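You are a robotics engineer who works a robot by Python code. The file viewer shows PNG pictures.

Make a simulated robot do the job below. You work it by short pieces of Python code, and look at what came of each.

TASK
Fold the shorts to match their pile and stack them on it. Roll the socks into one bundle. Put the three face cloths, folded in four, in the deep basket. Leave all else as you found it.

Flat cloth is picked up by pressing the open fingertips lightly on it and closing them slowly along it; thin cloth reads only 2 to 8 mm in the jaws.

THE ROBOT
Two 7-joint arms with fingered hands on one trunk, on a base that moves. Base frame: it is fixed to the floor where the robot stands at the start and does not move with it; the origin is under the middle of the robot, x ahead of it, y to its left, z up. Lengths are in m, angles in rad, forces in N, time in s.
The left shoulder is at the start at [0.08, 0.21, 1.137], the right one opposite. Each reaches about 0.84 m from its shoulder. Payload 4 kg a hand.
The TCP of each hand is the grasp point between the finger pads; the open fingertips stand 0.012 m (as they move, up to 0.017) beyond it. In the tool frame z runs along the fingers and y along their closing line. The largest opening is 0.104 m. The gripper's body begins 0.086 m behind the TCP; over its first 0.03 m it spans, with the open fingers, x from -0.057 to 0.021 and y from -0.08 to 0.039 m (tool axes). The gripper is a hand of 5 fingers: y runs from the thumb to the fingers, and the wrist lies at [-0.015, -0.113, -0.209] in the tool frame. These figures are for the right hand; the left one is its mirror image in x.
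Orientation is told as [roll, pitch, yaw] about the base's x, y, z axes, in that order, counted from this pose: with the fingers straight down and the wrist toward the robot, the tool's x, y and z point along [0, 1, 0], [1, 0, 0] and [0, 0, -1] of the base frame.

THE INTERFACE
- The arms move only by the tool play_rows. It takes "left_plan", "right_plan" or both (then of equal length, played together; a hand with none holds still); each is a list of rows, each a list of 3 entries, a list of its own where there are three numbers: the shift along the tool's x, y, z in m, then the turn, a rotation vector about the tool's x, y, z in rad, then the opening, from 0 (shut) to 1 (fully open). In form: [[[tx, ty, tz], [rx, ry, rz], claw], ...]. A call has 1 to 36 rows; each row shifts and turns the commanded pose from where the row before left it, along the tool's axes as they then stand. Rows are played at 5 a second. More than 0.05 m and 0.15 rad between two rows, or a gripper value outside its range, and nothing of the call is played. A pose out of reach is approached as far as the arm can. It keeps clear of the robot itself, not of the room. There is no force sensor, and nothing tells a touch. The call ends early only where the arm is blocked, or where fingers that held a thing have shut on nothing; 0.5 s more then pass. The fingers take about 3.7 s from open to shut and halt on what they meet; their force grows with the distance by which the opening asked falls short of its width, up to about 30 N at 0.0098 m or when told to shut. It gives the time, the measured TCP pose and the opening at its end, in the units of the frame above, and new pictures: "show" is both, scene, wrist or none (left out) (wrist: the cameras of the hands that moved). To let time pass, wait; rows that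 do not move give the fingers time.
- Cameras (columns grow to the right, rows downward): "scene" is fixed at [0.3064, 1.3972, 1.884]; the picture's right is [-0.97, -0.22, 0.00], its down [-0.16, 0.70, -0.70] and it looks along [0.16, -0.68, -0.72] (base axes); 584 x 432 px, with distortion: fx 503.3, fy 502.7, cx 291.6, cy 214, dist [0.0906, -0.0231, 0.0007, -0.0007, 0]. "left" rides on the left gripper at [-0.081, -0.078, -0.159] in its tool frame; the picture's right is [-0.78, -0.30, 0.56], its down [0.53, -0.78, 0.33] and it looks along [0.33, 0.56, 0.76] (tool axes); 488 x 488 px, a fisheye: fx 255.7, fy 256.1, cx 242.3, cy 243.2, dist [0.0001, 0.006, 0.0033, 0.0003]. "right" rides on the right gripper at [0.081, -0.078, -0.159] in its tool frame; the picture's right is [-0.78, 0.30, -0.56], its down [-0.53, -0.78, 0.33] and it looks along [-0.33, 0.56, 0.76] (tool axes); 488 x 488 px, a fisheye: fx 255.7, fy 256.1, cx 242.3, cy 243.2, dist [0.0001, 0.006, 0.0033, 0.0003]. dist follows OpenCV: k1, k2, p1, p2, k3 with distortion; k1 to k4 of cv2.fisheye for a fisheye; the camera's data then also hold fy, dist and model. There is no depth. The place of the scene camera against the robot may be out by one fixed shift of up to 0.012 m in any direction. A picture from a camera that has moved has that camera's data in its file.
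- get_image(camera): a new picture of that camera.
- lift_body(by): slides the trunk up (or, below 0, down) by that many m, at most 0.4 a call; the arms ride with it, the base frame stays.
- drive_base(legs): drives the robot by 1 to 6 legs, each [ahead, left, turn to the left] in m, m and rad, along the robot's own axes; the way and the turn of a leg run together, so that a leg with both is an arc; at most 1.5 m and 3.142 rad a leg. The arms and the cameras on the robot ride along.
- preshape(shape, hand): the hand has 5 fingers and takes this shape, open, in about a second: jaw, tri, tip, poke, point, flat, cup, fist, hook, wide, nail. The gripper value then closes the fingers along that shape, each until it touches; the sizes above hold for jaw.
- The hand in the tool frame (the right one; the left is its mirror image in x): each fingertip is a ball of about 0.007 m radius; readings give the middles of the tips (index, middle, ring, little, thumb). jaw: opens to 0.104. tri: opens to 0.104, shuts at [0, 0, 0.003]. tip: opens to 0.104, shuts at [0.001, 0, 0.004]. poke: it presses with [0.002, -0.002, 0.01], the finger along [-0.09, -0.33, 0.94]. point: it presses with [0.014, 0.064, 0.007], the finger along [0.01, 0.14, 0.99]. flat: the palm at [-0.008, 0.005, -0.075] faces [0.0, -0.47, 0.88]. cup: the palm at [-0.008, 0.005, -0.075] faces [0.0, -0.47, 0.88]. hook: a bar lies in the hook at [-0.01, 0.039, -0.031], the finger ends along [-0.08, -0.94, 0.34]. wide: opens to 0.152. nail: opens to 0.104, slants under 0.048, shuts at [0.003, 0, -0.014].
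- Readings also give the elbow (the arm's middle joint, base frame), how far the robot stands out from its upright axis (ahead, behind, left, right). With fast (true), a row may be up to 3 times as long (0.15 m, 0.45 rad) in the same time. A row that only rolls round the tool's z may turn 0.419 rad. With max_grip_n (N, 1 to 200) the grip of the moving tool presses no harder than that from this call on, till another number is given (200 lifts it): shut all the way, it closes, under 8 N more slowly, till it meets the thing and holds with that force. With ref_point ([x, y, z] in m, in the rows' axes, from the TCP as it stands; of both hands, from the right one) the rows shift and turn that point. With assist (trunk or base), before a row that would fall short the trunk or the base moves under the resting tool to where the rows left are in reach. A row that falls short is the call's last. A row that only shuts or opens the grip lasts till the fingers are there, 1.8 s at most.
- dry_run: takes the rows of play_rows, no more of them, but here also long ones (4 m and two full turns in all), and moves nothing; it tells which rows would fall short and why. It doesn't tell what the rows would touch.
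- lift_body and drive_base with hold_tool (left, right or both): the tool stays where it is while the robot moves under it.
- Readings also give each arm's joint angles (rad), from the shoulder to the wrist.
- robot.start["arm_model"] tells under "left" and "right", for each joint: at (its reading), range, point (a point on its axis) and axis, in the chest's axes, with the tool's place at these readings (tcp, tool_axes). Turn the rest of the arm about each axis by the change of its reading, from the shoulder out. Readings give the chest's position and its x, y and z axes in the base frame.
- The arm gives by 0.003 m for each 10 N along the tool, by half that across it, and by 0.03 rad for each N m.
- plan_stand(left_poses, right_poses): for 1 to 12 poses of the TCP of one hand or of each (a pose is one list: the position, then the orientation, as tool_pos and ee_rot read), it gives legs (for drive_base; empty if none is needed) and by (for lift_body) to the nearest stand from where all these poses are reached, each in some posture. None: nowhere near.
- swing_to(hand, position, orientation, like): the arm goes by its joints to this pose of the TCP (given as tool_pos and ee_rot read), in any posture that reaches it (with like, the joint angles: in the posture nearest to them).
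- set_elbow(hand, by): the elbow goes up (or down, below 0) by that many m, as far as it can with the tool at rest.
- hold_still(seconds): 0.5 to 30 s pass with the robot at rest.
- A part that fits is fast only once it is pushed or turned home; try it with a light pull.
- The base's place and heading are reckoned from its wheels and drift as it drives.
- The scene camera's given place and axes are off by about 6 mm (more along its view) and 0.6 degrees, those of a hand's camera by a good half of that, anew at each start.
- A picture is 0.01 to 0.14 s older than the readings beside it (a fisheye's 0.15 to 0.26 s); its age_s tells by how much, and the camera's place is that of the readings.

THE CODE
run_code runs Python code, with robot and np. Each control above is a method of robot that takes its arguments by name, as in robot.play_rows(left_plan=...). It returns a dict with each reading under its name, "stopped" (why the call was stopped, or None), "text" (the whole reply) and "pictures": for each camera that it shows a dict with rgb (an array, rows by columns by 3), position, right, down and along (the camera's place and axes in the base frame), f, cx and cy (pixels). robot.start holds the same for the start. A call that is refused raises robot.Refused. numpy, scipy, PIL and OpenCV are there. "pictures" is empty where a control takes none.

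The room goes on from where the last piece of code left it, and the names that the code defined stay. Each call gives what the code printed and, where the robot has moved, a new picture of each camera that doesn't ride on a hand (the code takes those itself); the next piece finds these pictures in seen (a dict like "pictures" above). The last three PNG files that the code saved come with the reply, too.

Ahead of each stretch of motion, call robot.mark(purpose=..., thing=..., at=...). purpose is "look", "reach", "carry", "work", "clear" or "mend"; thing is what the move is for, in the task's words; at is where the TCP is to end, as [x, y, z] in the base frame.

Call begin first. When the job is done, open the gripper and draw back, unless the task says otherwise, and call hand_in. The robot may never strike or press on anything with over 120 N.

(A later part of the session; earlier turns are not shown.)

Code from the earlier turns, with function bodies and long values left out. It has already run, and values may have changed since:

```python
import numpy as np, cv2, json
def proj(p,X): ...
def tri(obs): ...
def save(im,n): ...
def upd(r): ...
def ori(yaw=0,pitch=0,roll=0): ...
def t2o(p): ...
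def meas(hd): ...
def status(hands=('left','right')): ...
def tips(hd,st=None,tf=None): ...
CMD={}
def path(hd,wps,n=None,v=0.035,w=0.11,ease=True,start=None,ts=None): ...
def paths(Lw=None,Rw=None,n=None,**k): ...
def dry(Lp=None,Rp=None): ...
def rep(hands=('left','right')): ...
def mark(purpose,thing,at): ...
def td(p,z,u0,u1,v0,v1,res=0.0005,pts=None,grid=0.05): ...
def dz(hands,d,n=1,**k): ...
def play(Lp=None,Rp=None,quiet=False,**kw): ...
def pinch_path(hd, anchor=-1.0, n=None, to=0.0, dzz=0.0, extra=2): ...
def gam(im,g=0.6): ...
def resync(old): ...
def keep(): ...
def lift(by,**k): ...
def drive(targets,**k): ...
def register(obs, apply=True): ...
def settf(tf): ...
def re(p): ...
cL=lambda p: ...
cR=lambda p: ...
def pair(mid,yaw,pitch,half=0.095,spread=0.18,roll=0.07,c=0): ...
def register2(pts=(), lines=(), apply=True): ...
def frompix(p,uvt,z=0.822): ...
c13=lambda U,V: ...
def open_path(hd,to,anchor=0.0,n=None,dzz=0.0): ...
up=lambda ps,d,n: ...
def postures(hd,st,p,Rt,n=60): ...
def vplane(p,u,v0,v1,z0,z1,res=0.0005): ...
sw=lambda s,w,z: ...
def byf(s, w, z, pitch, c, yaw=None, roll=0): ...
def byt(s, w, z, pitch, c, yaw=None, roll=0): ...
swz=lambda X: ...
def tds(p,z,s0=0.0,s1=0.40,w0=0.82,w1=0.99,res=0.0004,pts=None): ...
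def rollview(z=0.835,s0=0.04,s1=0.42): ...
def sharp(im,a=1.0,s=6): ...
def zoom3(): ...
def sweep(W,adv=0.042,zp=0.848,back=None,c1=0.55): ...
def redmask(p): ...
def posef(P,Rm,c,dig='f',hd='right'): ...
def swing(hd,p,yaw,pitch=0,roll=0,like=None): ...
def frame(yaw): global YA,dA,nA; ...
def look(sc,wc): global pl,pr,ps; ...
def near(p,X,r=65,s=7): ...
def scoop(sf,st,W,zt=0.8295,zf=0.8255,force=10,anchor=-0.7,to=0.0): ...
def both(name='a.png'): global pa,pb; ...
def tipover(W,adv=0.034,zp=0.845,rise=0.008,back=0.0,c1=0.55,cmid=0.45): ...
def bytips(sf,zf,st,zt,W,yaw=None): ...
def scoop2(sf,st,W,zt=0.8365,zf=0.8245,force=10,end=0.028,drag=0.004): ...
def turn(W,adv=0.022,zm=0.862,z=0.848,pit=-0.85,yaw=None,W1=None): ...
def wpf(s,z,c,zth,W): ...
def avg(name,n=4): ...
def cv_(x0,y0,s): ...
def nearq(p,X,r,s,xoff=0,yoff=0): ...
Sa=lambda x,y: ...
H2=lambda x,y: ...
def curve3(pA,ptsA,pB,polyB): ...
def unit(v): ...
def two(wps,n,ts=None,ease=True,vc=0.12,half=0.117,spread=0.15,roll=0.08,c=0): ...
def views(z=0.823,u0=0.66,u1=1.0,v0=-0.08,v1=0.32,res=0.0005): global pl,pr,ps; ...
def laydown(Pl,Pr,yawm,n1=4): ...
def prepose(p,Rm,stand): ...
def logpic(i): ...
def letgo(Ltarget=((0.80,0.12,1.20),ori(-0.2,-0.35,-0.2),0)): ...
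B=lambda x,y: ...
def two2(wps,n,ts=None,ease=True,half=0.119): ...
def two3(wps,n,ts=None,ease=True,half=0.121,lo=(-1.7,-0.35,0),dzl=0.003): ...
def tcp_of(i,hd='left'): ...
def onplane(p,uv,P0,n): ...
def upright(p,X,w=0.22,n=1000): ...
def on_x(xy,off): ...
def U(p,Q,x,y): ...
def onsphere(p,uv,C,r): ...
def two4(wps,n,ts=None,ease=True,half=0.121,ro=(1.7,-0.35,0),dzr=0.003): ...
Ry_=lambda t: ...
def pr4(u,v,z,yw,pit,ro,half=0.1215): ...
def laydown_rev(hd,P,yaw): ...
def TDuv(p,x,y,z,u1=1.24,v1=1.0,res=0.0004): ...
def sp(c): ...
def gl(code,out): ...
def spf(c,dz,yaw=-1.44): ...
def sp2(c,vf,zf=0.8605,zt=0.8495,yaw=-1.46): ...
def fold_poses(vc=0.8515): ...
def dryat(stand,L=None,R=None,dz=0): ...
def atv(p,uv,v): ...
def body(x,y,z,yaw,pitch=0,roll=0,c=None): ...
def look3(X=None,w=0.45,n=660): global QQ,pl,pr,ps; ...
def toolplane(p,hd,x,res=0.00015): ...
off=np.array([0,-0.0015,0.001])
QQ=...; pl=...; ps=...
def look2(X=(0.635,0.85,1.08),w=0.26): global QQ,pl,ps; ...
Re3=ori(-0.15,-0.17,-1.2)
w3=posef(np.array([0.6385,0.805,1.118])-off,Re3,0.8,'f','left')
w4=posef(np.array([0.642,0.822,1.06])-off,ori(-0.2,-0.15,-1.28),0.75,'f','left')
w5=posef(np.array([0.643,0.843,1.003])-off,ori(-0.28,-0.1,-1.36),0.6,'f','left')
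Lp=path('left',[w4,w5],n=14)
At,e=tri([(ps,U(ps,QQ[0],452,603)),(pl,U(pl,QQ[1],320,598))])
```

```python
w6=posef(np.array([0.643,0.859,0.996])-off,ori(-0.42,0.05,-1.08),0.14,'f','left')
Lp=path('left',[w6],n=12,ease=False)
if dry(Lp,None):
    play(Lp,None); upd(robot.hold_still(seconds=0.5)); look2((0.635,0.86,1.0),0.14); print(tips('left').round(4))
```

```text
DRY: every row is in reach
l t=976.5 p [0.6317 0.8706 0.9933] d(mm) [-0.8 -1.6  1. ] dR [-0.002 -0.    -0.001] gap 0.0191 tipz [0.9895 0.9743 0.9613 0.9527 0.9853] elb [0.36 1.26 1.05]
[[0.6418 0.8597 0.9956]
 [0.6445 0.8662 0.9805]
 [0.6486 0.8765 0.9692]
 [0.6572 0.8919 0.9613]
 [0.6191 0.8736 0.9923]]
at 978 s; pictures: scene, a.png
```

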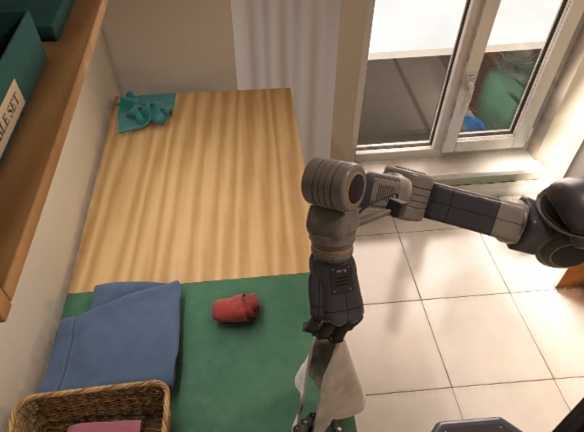

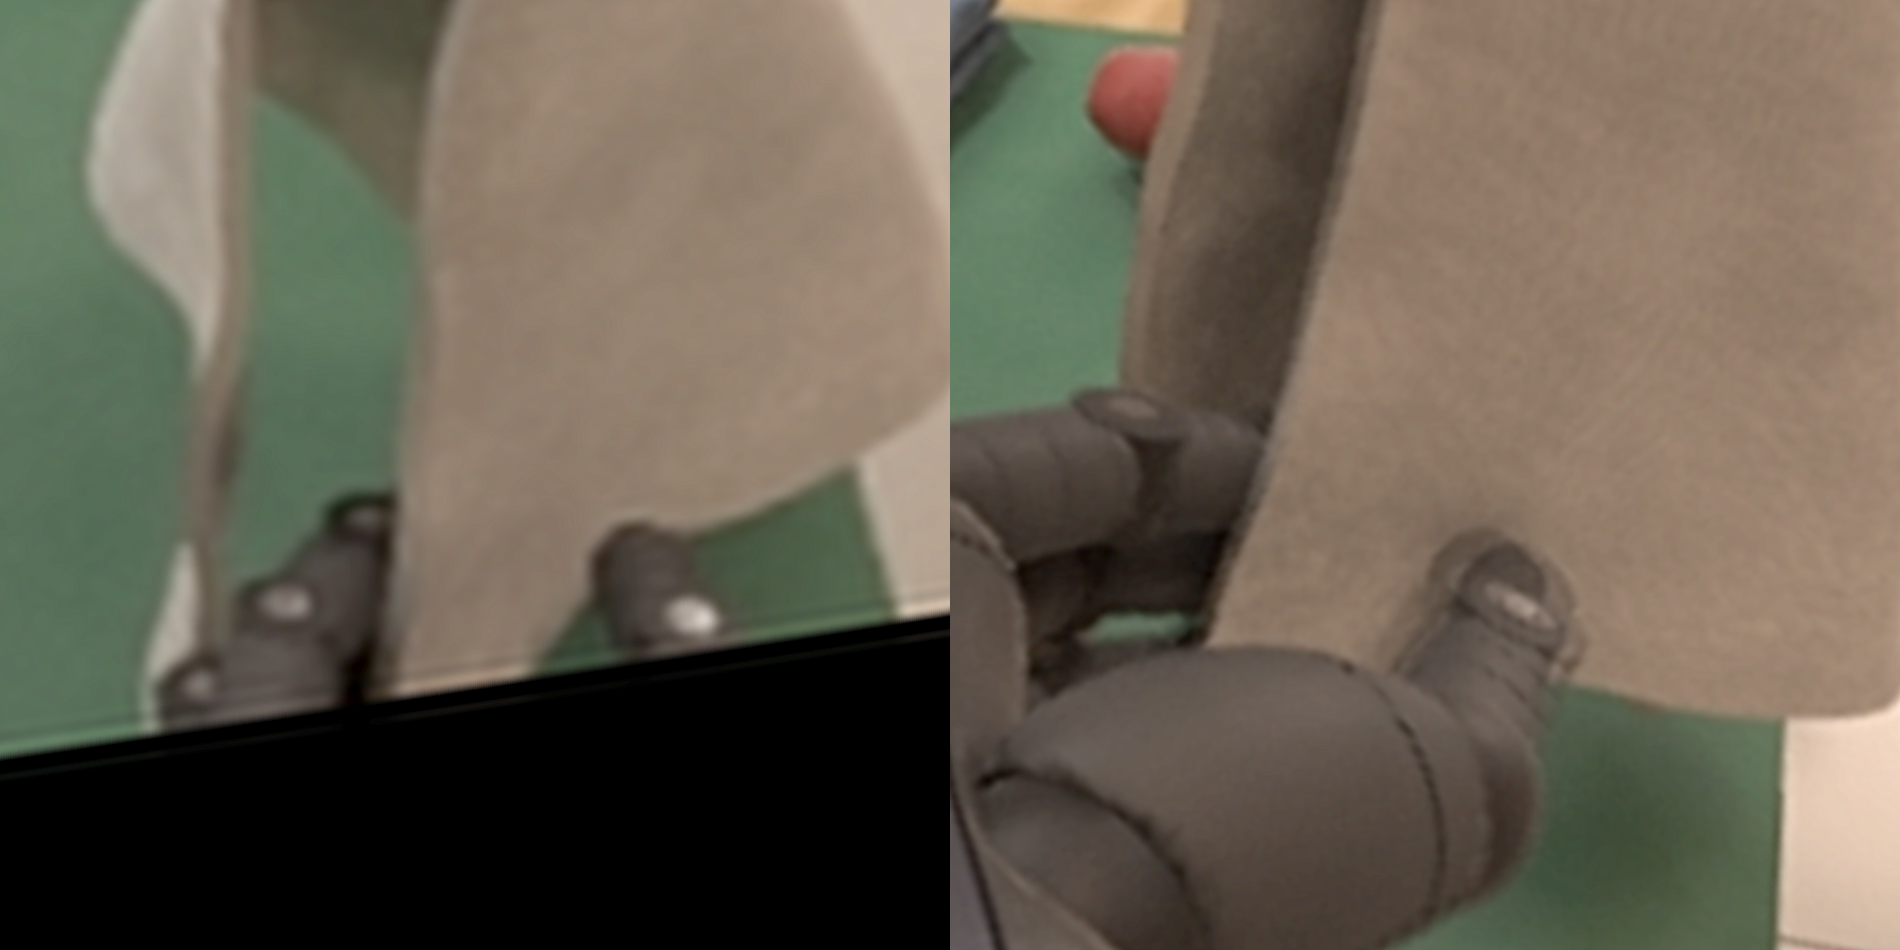

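```python
def pinchplane(p,hd,y=0.0,res=0.00015):
    P,Rm=meas(hd); sx=1 if hd=='right' else -1
    xs=np.arange(-0.06,0.06,res); zs=np.arange(0.06,-0.05,-res); Xx,Z=np.meshgrid(xs,zs)
    Q=P+np.stack([Xx,np.full_like(Xx,y),Z],-1)@Rm.T
    uv=np.array(proj(p,Q.reshape(-1,3))).reshape(*Xx.shape,2).astype(np.float32)
    im=gam(cv2.remap(p['rgb'],uv[...,0],uv[...,1],cv2.INTER_LANCZOS4),0.6).copy()
    for g in np.arange(-0.06,0.061,0.02): cv2.line(im,(int((g+0.06)/res),0),(int((g+0.06)/res),im.shape[0]),(255,255,0) if abs(g)>1e-6 else (255,0,0),1)
    for g in np.arange(0.06,-0.05,-0.02): cv2.line(im,(0,int((0.06-g)/res)),(im.shape[1],int((0.06-g)/res)),(255,255,0) if abs(g)>1e-6 else (255,0,0),1)
    return im
pl=avg('left',3); save(pinchplane(pl,'left',0.003),'a.png'); status(['left'])
```

```text
t 977.1 stopped None base [ 0.0878  0.8554 -0.0106  1.1853]
  left [0.6316 0.8706 0.9932] rpy [-1.082  0.049 -0.421] gap 0.0135 elbow [0.36 1.26 1.05] q [ 0.73  1.13 -1.36  1.32  2.04 -0.89  0.21]
at 978 s; pictures: a.png
```

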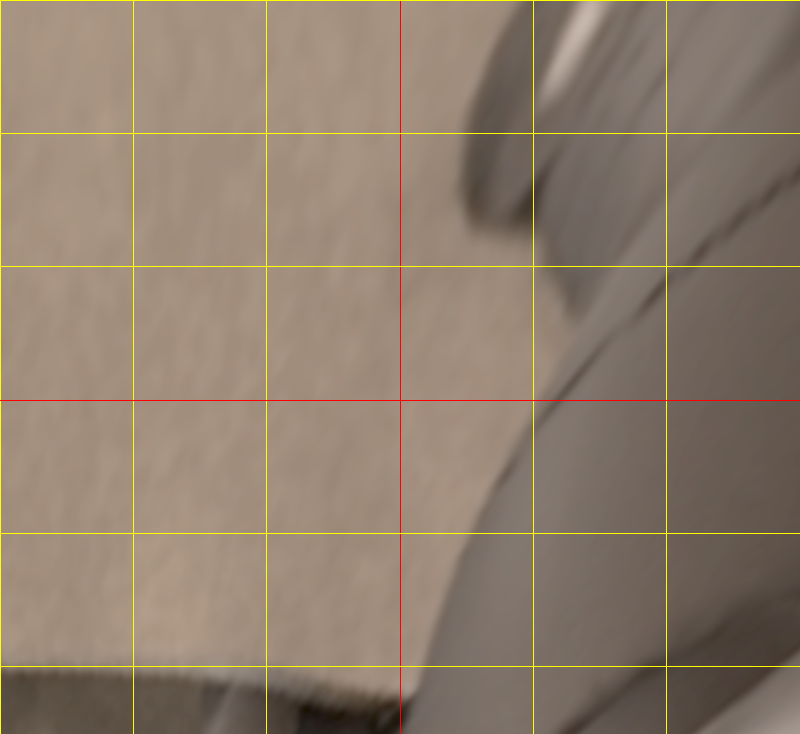

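```python
p,Rm=CMD['left']
Lp=path('left',[(p+Rm@np.array([-0.003,0.001,-0.008]),Rm,0.14)],n=3)
Lp+=[(Lp[-1][0]+Rm@np.array([0,0.001*i,0]),Rm,c) for i,c in enumerate([0.1,0.06,0.02,0,0,0],1)]
Lp=[(a if i<6 else Lp[5][0],b,c) for i,(a,b,c) in enumerate(Lp)]
play(Lp,None,max_grip_n=12); upd(robot.hold_still(seconds=0.5)); status(['left'])
look2((0.635,0.86,1.0),0.14)
```

```text
l t=981.1 p [0.6377 0.8737 0.9997] d(mm) [-1.  -1.9  1.2] dR [-0.002 -0.    -0.001] gap 0.0046 tipz [0.9961 0.9809 0.9686 0.9602 0.9933] elb [0.36 1.26 1.06]
t 981.6 stopped None base [ 0.0878  0.8554 -0.0106  1.1859]
  left [0.6375 0.8736 0.9997] rpy [-1.082  0.049 -0.421] gap 0.0046 elbow [0.36 1.26 1.06] q [ 0.72  1.16 -1.36  1.29  2.07 -0.9   0.2 ]
at 982 s; pictures: scene, a.png
```

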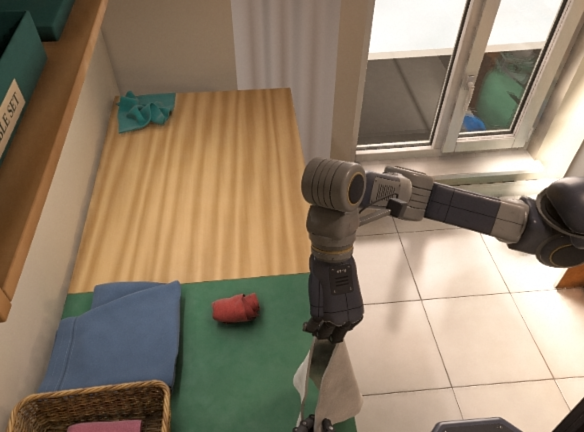

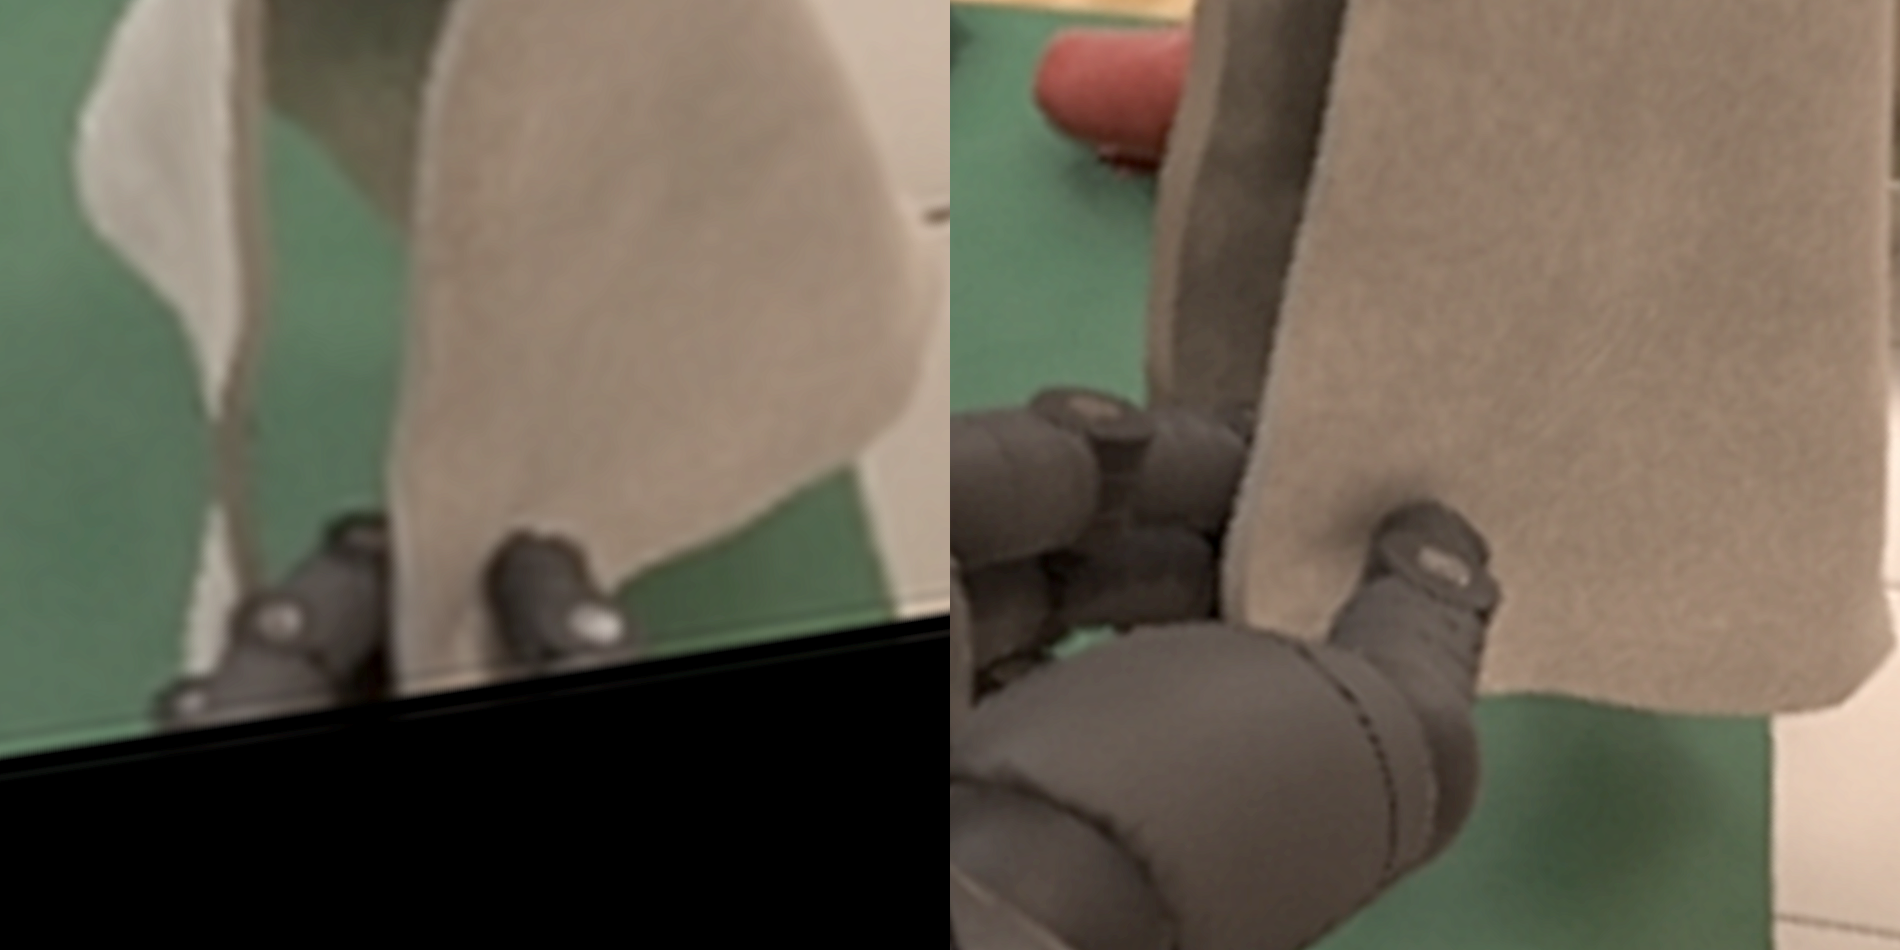

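```python
VC=0.8515
a,b=pair((0.515,VC,1.115),0,-0.05,half=0.117,spread=0.15,roll=0.06)
Lp=path('left',[((0.60,0.935,1.05),ori(-0.35,0.0,-0.65),0),a],n=20,ts=[0.45,1])
Rp=path('right',[((0.585,0.775,1.175),ori(1.0,0.1,-0.05),0),b],n=20,ts=[0.45,1])
print([round(float(np.linalg.norm(a_[0]-b_[0])),3) for a_,b_ in zip(Lp,Rp)])
if dry(Lp,Rp):
    mark('work','white face cloth',a[0]); play(Lp,Rp); upd(robot.hold_still(seconds=1.0))
    look3((0.515,VC,1.0),0.42)
```

```text
[0.219, 0.218, 0.215, 0.212, 0.209, 0.207, 0.205, 0.204, 0.204, 0.204, 0.204, 0.206, 0.209, 0.212, 0.217, 0.222, 0.227, 0.231, 0.233, 0.234]
DRY: every row is in reach
l t=987.1 p [0.5146 0.9669 1.1157] d(mm) [-0.4 -1.6  0.7] dR [-0.001  0.003  0.001] gap 0.0046 tipz [1.1059 1.1053 1.1072 1.1185 1.1071] elb [0.35 1.3  1.23]
r t=987.1 p [0.5128 0.7331 1.1163] d(mm) [-2.2 -1.4  1.3] dR [0.014 0.005 0.008] gap 0.0033 tipz [1.1062 1.1065 1.1071 1.118  1.1085] elb [0.36 0.42 1.18]
at 988 s; pictures: scene, b.png, a.png
```

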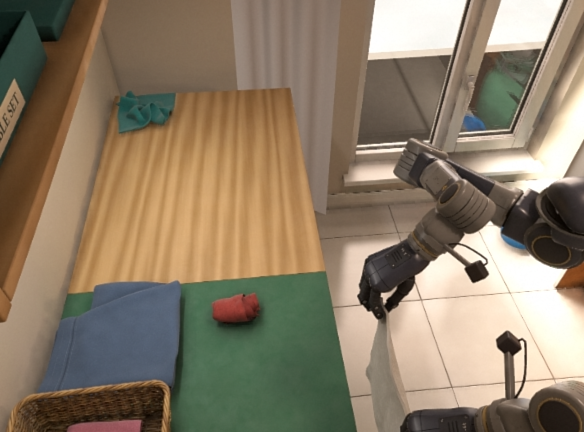

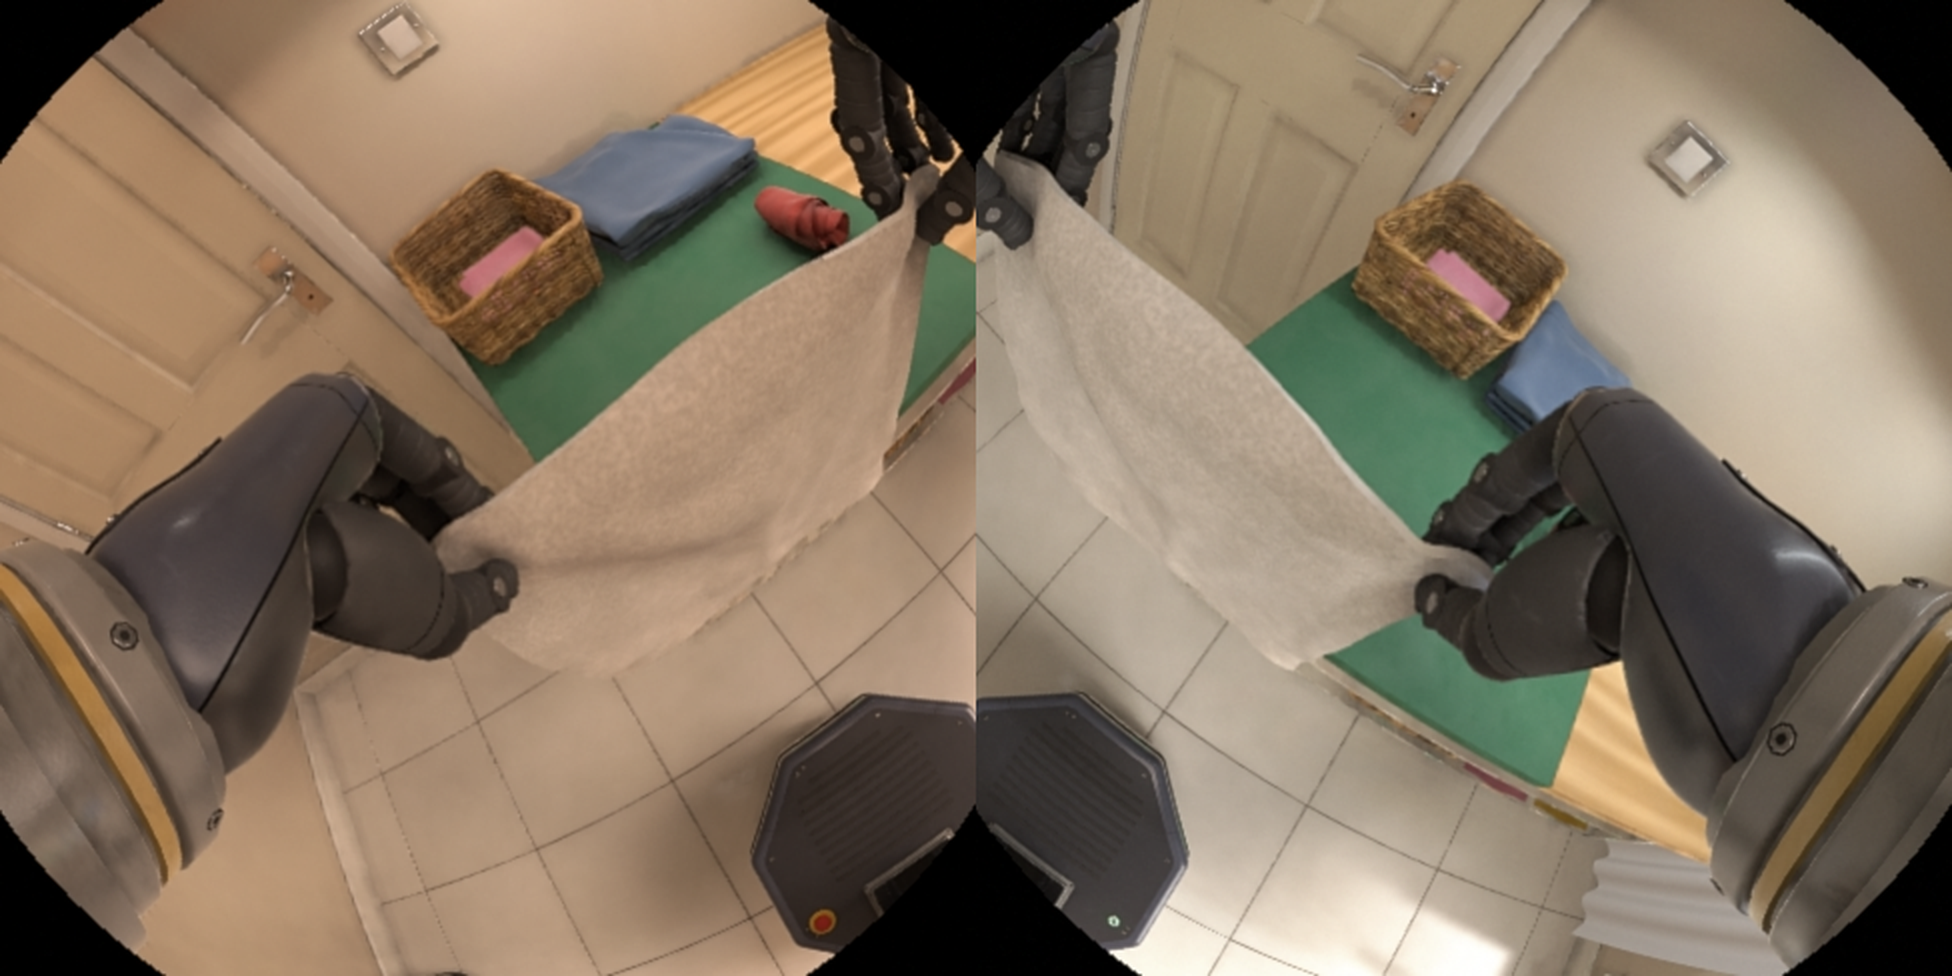

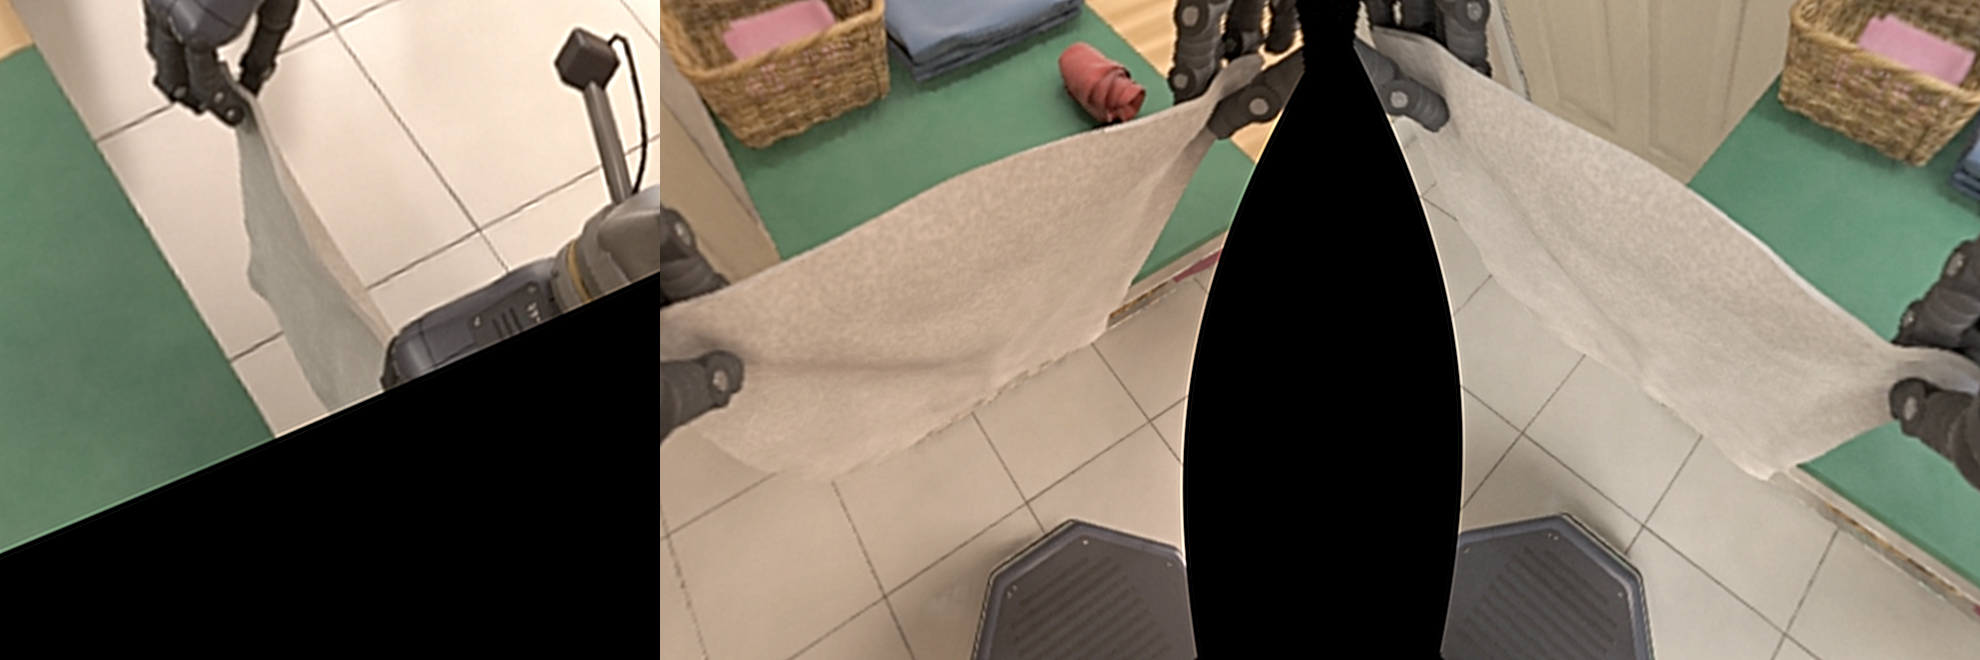

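```python
pl=avg('left',3); pr=avg('right',3)
def frontplane(p,u,v0,v1,z0,z1,res=0.0004):
    vs=np.arange(v1,v0,-res); zs=np.arange(z1,z0,-res); V,Z=np.meshgrid(vs,zs); Q=np.stack([np.full_like(V,u),V,Z],-1)
    uv=np.array(proj(p,Q.reshape(-1,3))).reshape(*V.shape,2).astype(np.float32)
    im=cv2.remap(p['rgb'],uv[...,0],uv[...,1],cv2.INTER_LANCZOS4); return im,Q
ims=[];QQ=[]
for p in (pl,pr):
    im,Q=frontplane(p,0.515,0.67,1.03,0.79,1.17); im=im.astype(float); im=np.clip((im-90)*2.0,0,255).astype(np.uint8); ims.append(im); QQ.append(Q)
save(np.hstack(ims),'a.png')
```

```text
at 988 s; pictures: a.png
```

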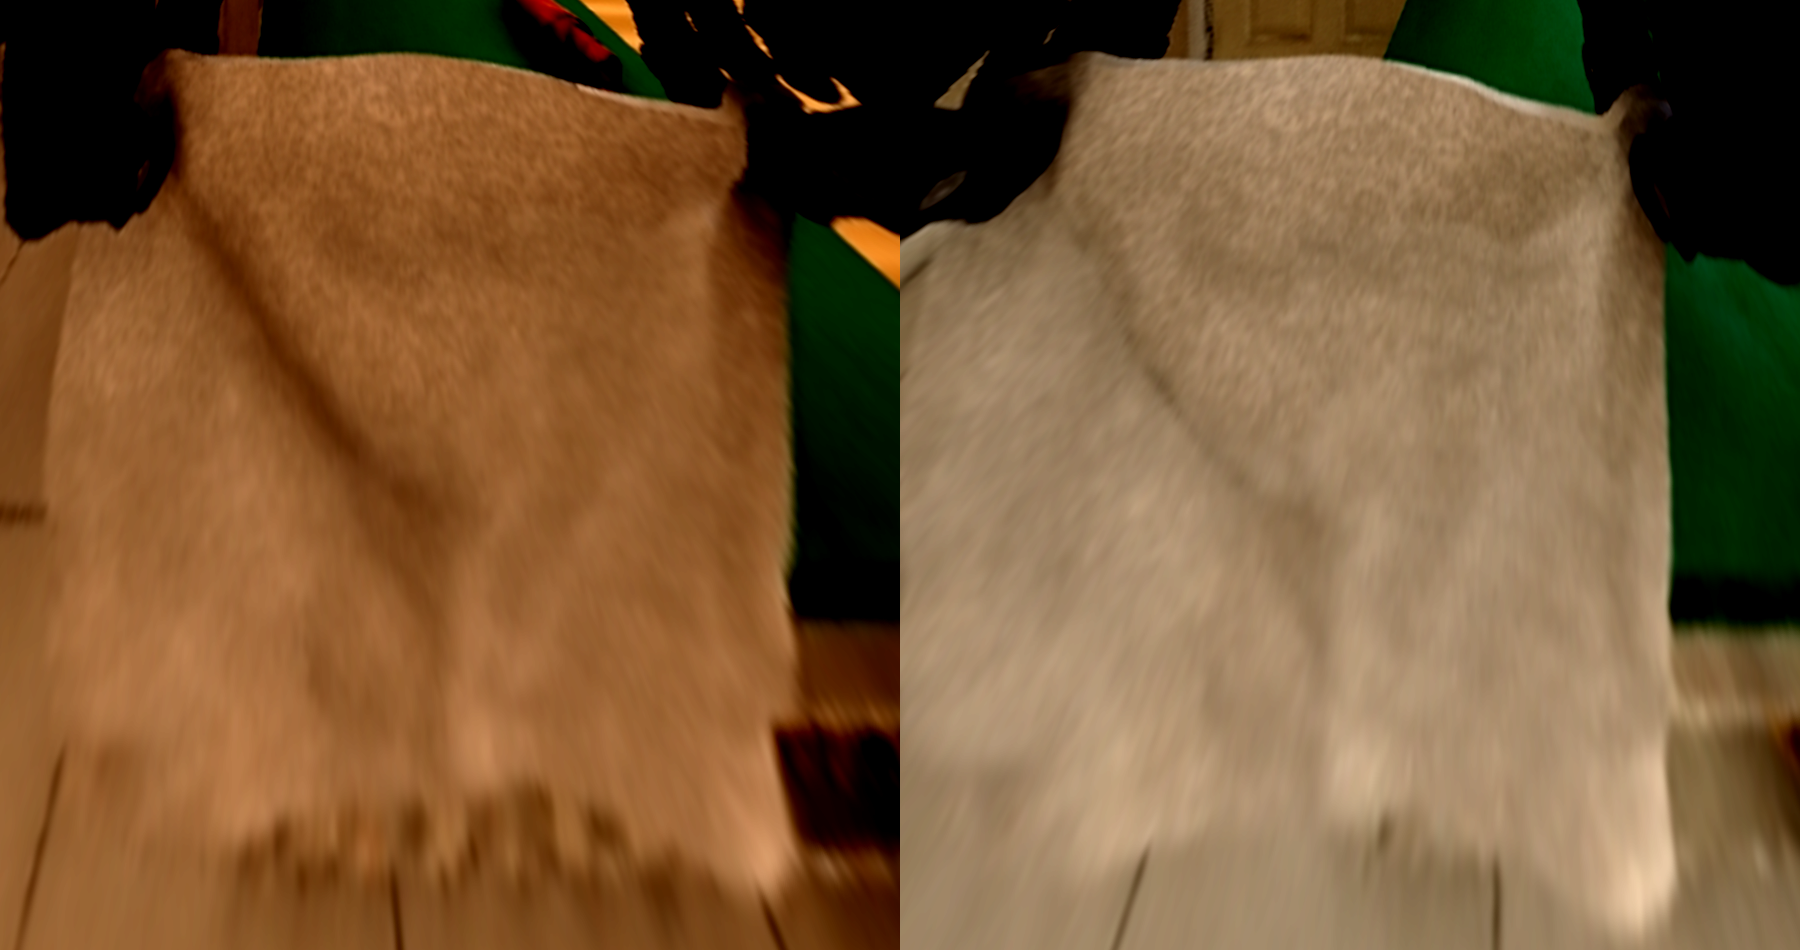

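```python
VL,VR=0.9635,0.7300
def duo(u,z,pit,dirn,d=0.019,vl=None,vr=None,c=0):
    # (u,z): left TCP; the right TCP lies d farther along dirn (unit vector in u,z pointing from the cloth toward the hand)
    dirn=np.array(dirn,float)/np.linalg.norm(dirn)
    return (np.array([u,vl or VL,z]),ori(-0.15,pit,-0.06),c),(np.array([u+d*dirn[0],vr or VR,z+d*dirn[1]]),ori(0.15,pit,0.06),c)
W=[duo(0.515,1.025,0.0,(0,1)),duo(0.60,0.998,0.15,(0.3,1)),duo(0.70,0.94,0.3,(1,1))]
Lp,Rp=paths([w[0] for w in W],[w[1] for w in W],n=22,ts=[0.33,0.62,1])
if dry(Lp,Rp):
    mark('work','white face cloth',W[-1][0][0]); play(Lp,Rp); upd(robot.hold_still(seconds=0.5))
    look3(); save(near(ps,(0.58,0.78,0.85),60,8),'a.png')
```

```text
DRY: every row is in reach
l t=993.2 p [0.6997 0.9627 0.9406] d(mm) [-0.3 -0.8  0.6] dR [ 0.001 -0.002 -0.002] gap 0.0046 tipz [0.9275 0.9279 0.931  0.9411 0.934 ] elb [0.43 1.2  1.16]
r t=993.2 p [0.7109 0.7321 0.954 ] d(mm) [-2.5  2.1  0.6] dR [ 0.015 -0.003  0.008] gap 0.0036 tipz [0.9411 0.9413 0.9437 0.9534 0.946 ] elb [0.43 0.51 1.13]
at 994 s; pictures: scene, b.png, a.png
```

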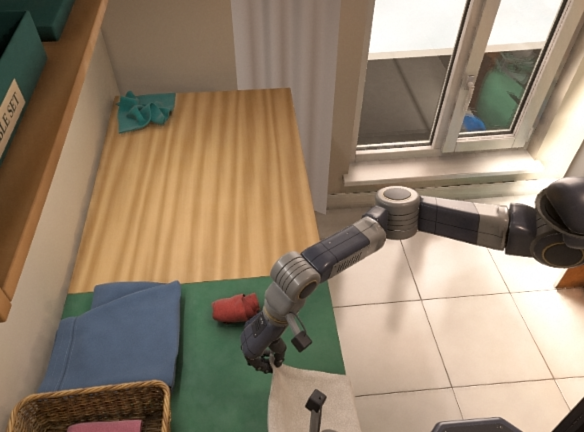

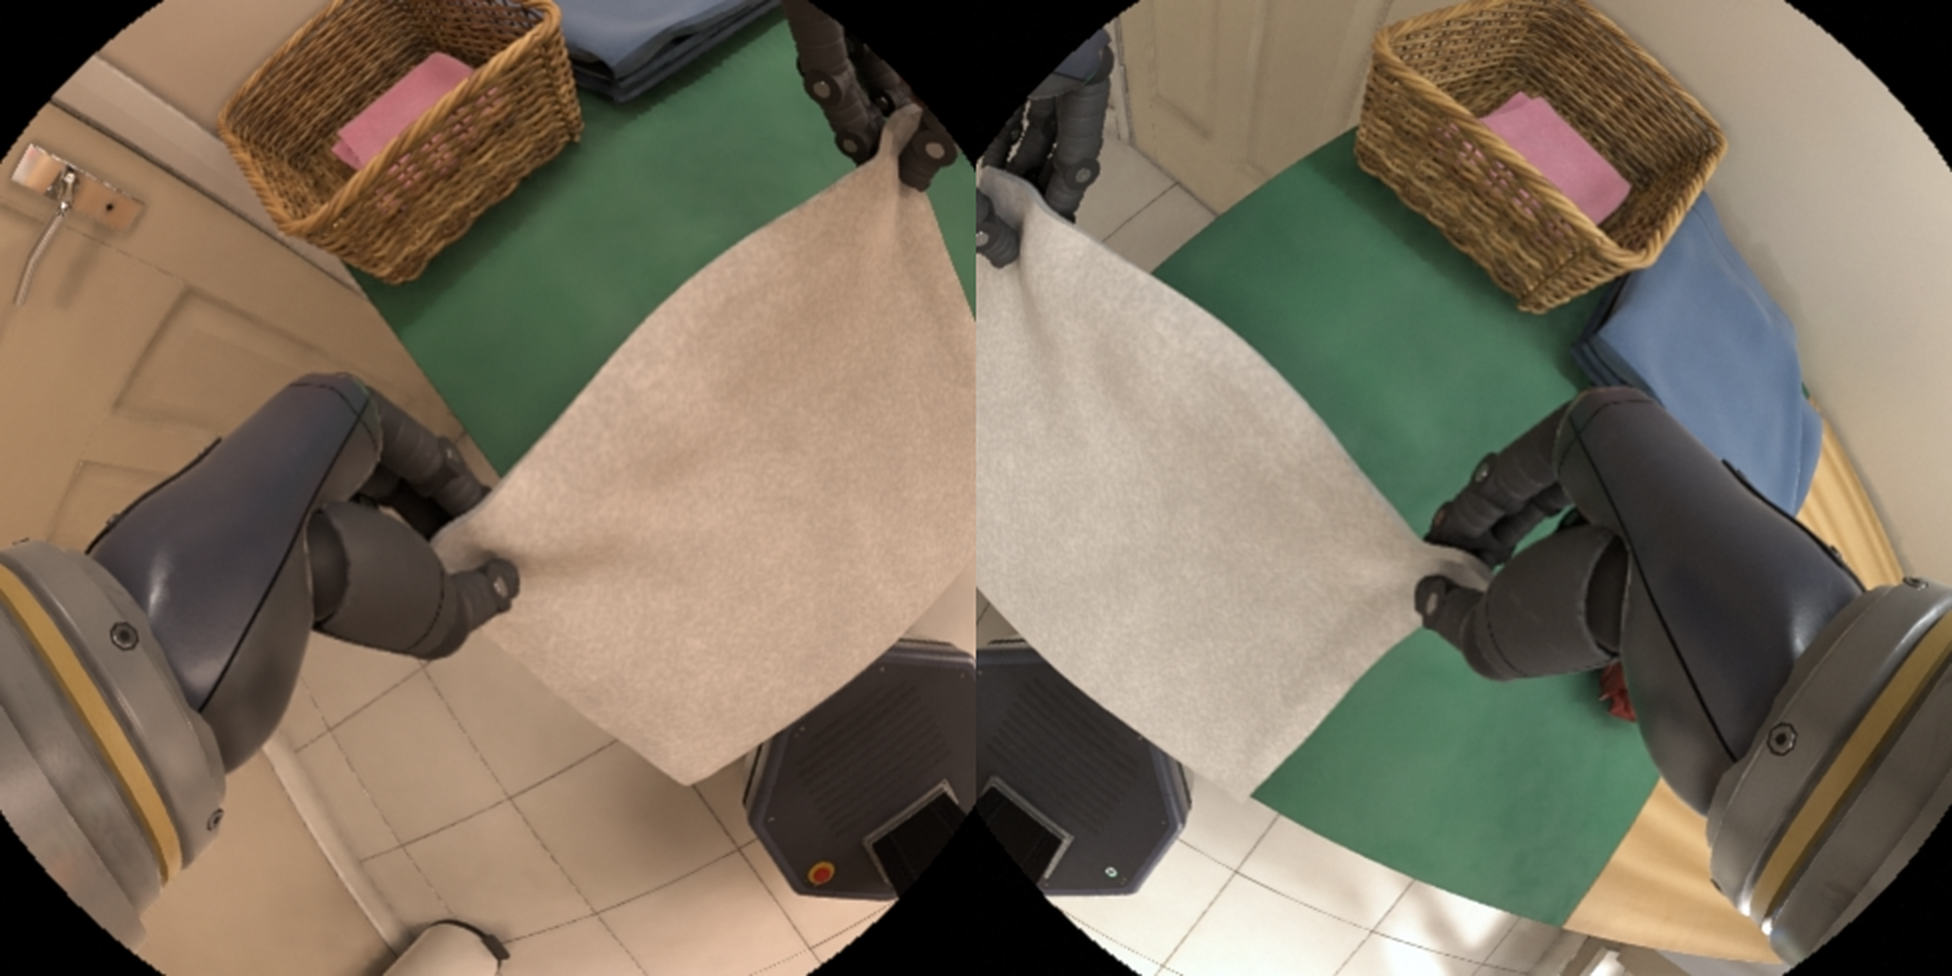

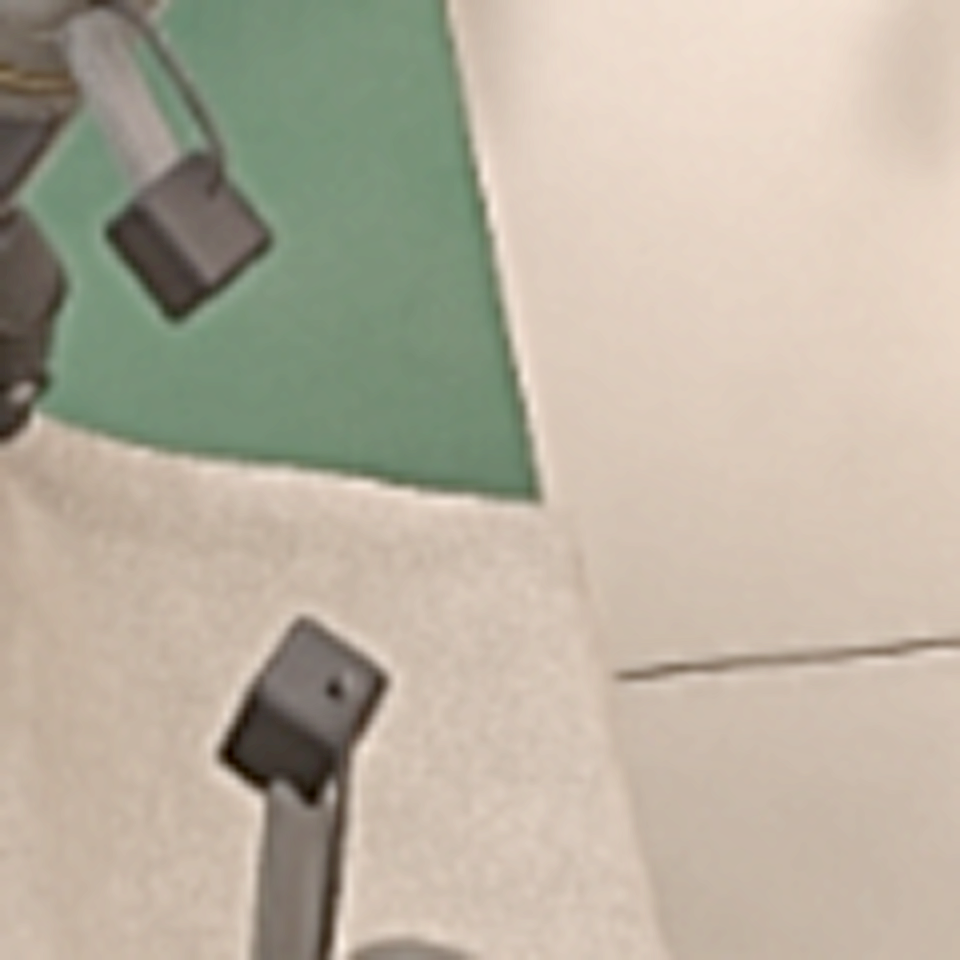

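```python
def tv(z=0.82,u0=0.48,u1=0.80,v0=0.66,v1=1.04,res=0.0006,pts=None,which='slr'):
    P={'s':ps,'l':pl,'r':pr}; ims=[gam(td(P[k],z,u0,u1,v0,v1,res=res,pts=pts),0.9) for k in which]; save(np.hstack(ims),'a.png')
old=(ps,pl,pr)
a,b=duo(0.733,0.914,0.3,(1,0.8))
Lp,Rp=paths([a],[b],n=6)
if dry(Lp,Rp):
    play(Lp,Rp); upd(robot.hold_still(seconds=0.5)); look3(); tv()
```

```text
DRY: every row is in reach
l t=995.3 p [0.733  0.9623 0.9151] d(mm) [ 0.  -1.2  1.1] dR [ 0.001 -0.002 -0.004] gap 0.0046 tipz [0.902  0.9024 0.9055 0.9156 0.9085] elb [0.44 1.18 1.14]
r t=995.3 p [0.7454 0.7324 0.9257] d(mm) [-2.4  2.4 -0.2] dR [ 0.015 -0.001  0.008] gap 0.0036 tipz [0.9127 0.913  0.9153 0.9251 0.9177] elb [0.44 0.54 1.13]
at 996 s; pictures: scene, b.png, a.png
```

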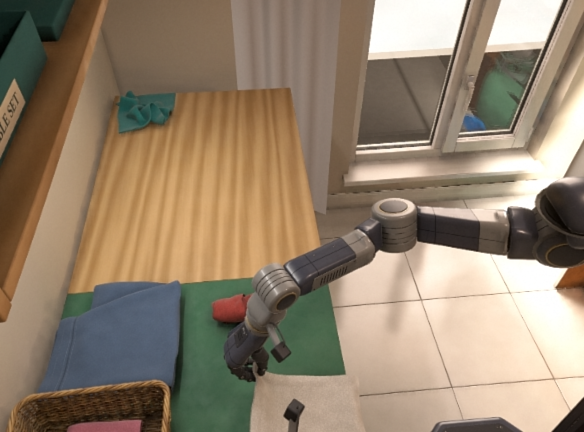

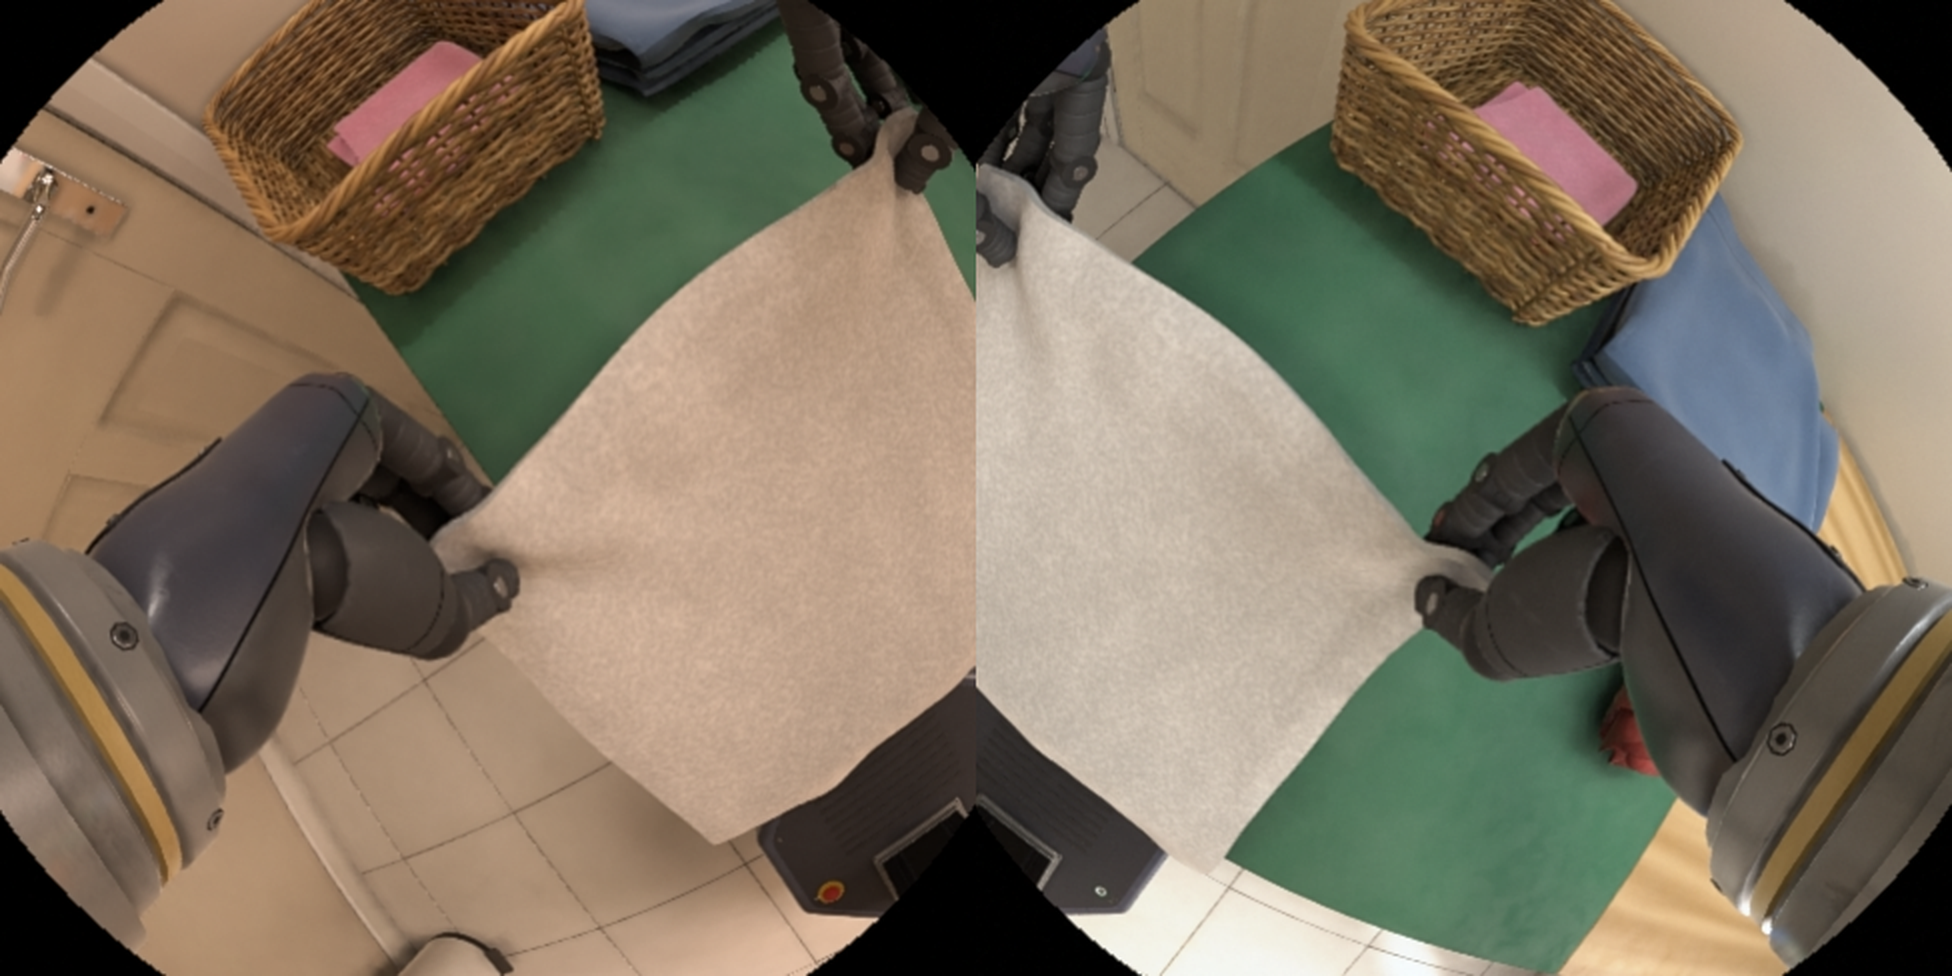

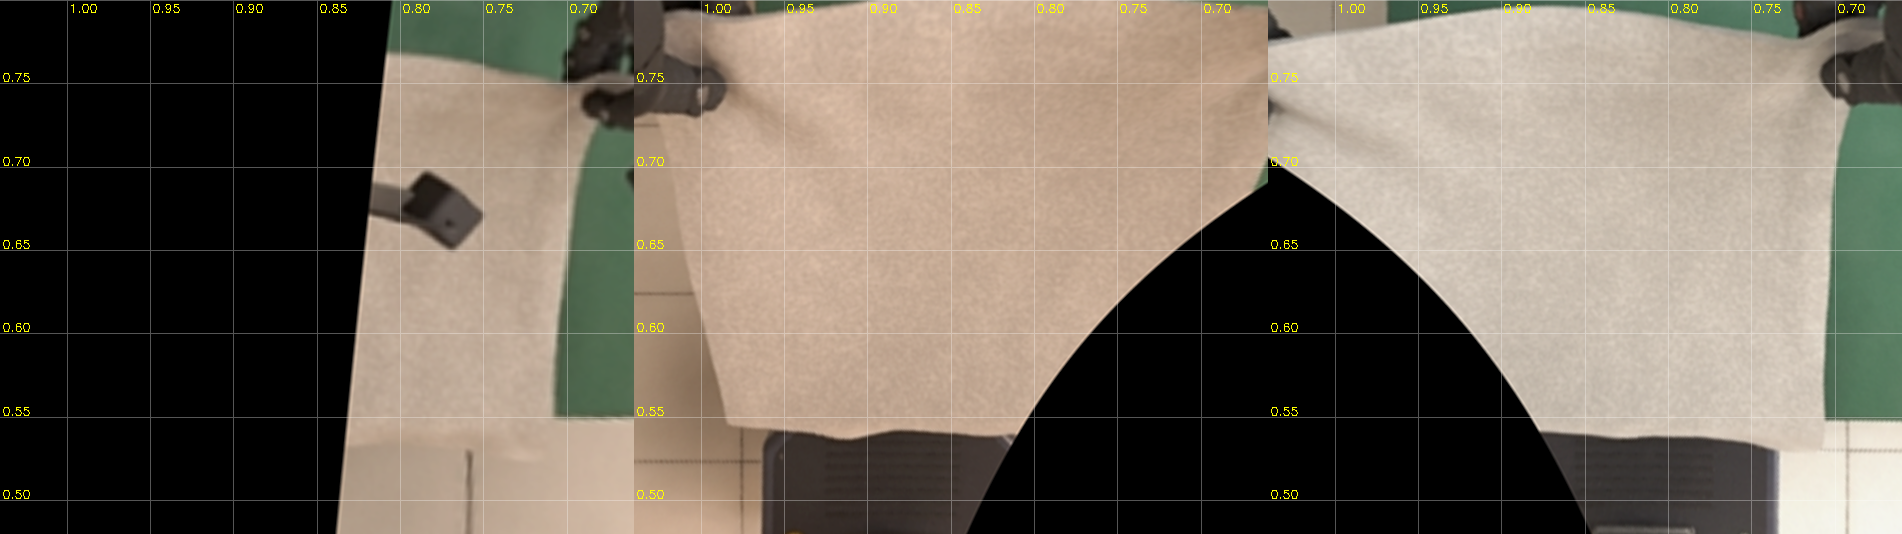

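```python
ps=avg('scene',6); pr=avg('right',3)
def sideplane(p,v,u0,u1,z0,z1,res=0.0002,grid=0.02):
    us=np.arange(u1,u0,-res); zs=np.arange(z1,z0,-res); Uu,Z=np.meshgrid(us,zs); Q=np.stack([Uu,np.full_like(Uu,v),Z],-1)
    uv=np.array(proj(p,Q.reshape(-1,3))).reshape(*Uu.shape,2).astype(np.float32)
    im=cv2.remap(p['rgb'],uv[...,0],uv[...,1],cv2.INTER_LANCZOS4)
    return im,Q
im,Q=sideplane(ps,0.707,0.48,0.80,0.76,0.96)
im=np.clip((im.astype(float)-110)*1.9,0,255).astype(np.uint8)
for g in np.arange(0.48,0.801,0.02): x=int((0.80-g)/0.0002); cv2.line(im,(x,0),(x,12),(255,255,0),1); cv2.putText(im,'%.2f'%g,(x-15,28),0,0.5,(255,255,0),1)
for g in np.arange(0.76,0.961,0.02): y=int((0.96-g)/0.0002); cv2.line(im,(0,y),(12,y),(255,255,0),1); cv2.putText(im,'%.2f'%g,(14,y+5),0,0.5,(255,255,0),1)
save(im,'a.png')
im2=near(pr,(0.54,0.71,0.815),40,11); save(np.clip((im2.astype(float)-150)*2.5,0,255).astype(np.uint8),'c.png')
```

```text
at 996 s; pictures: a.png, c.png
```

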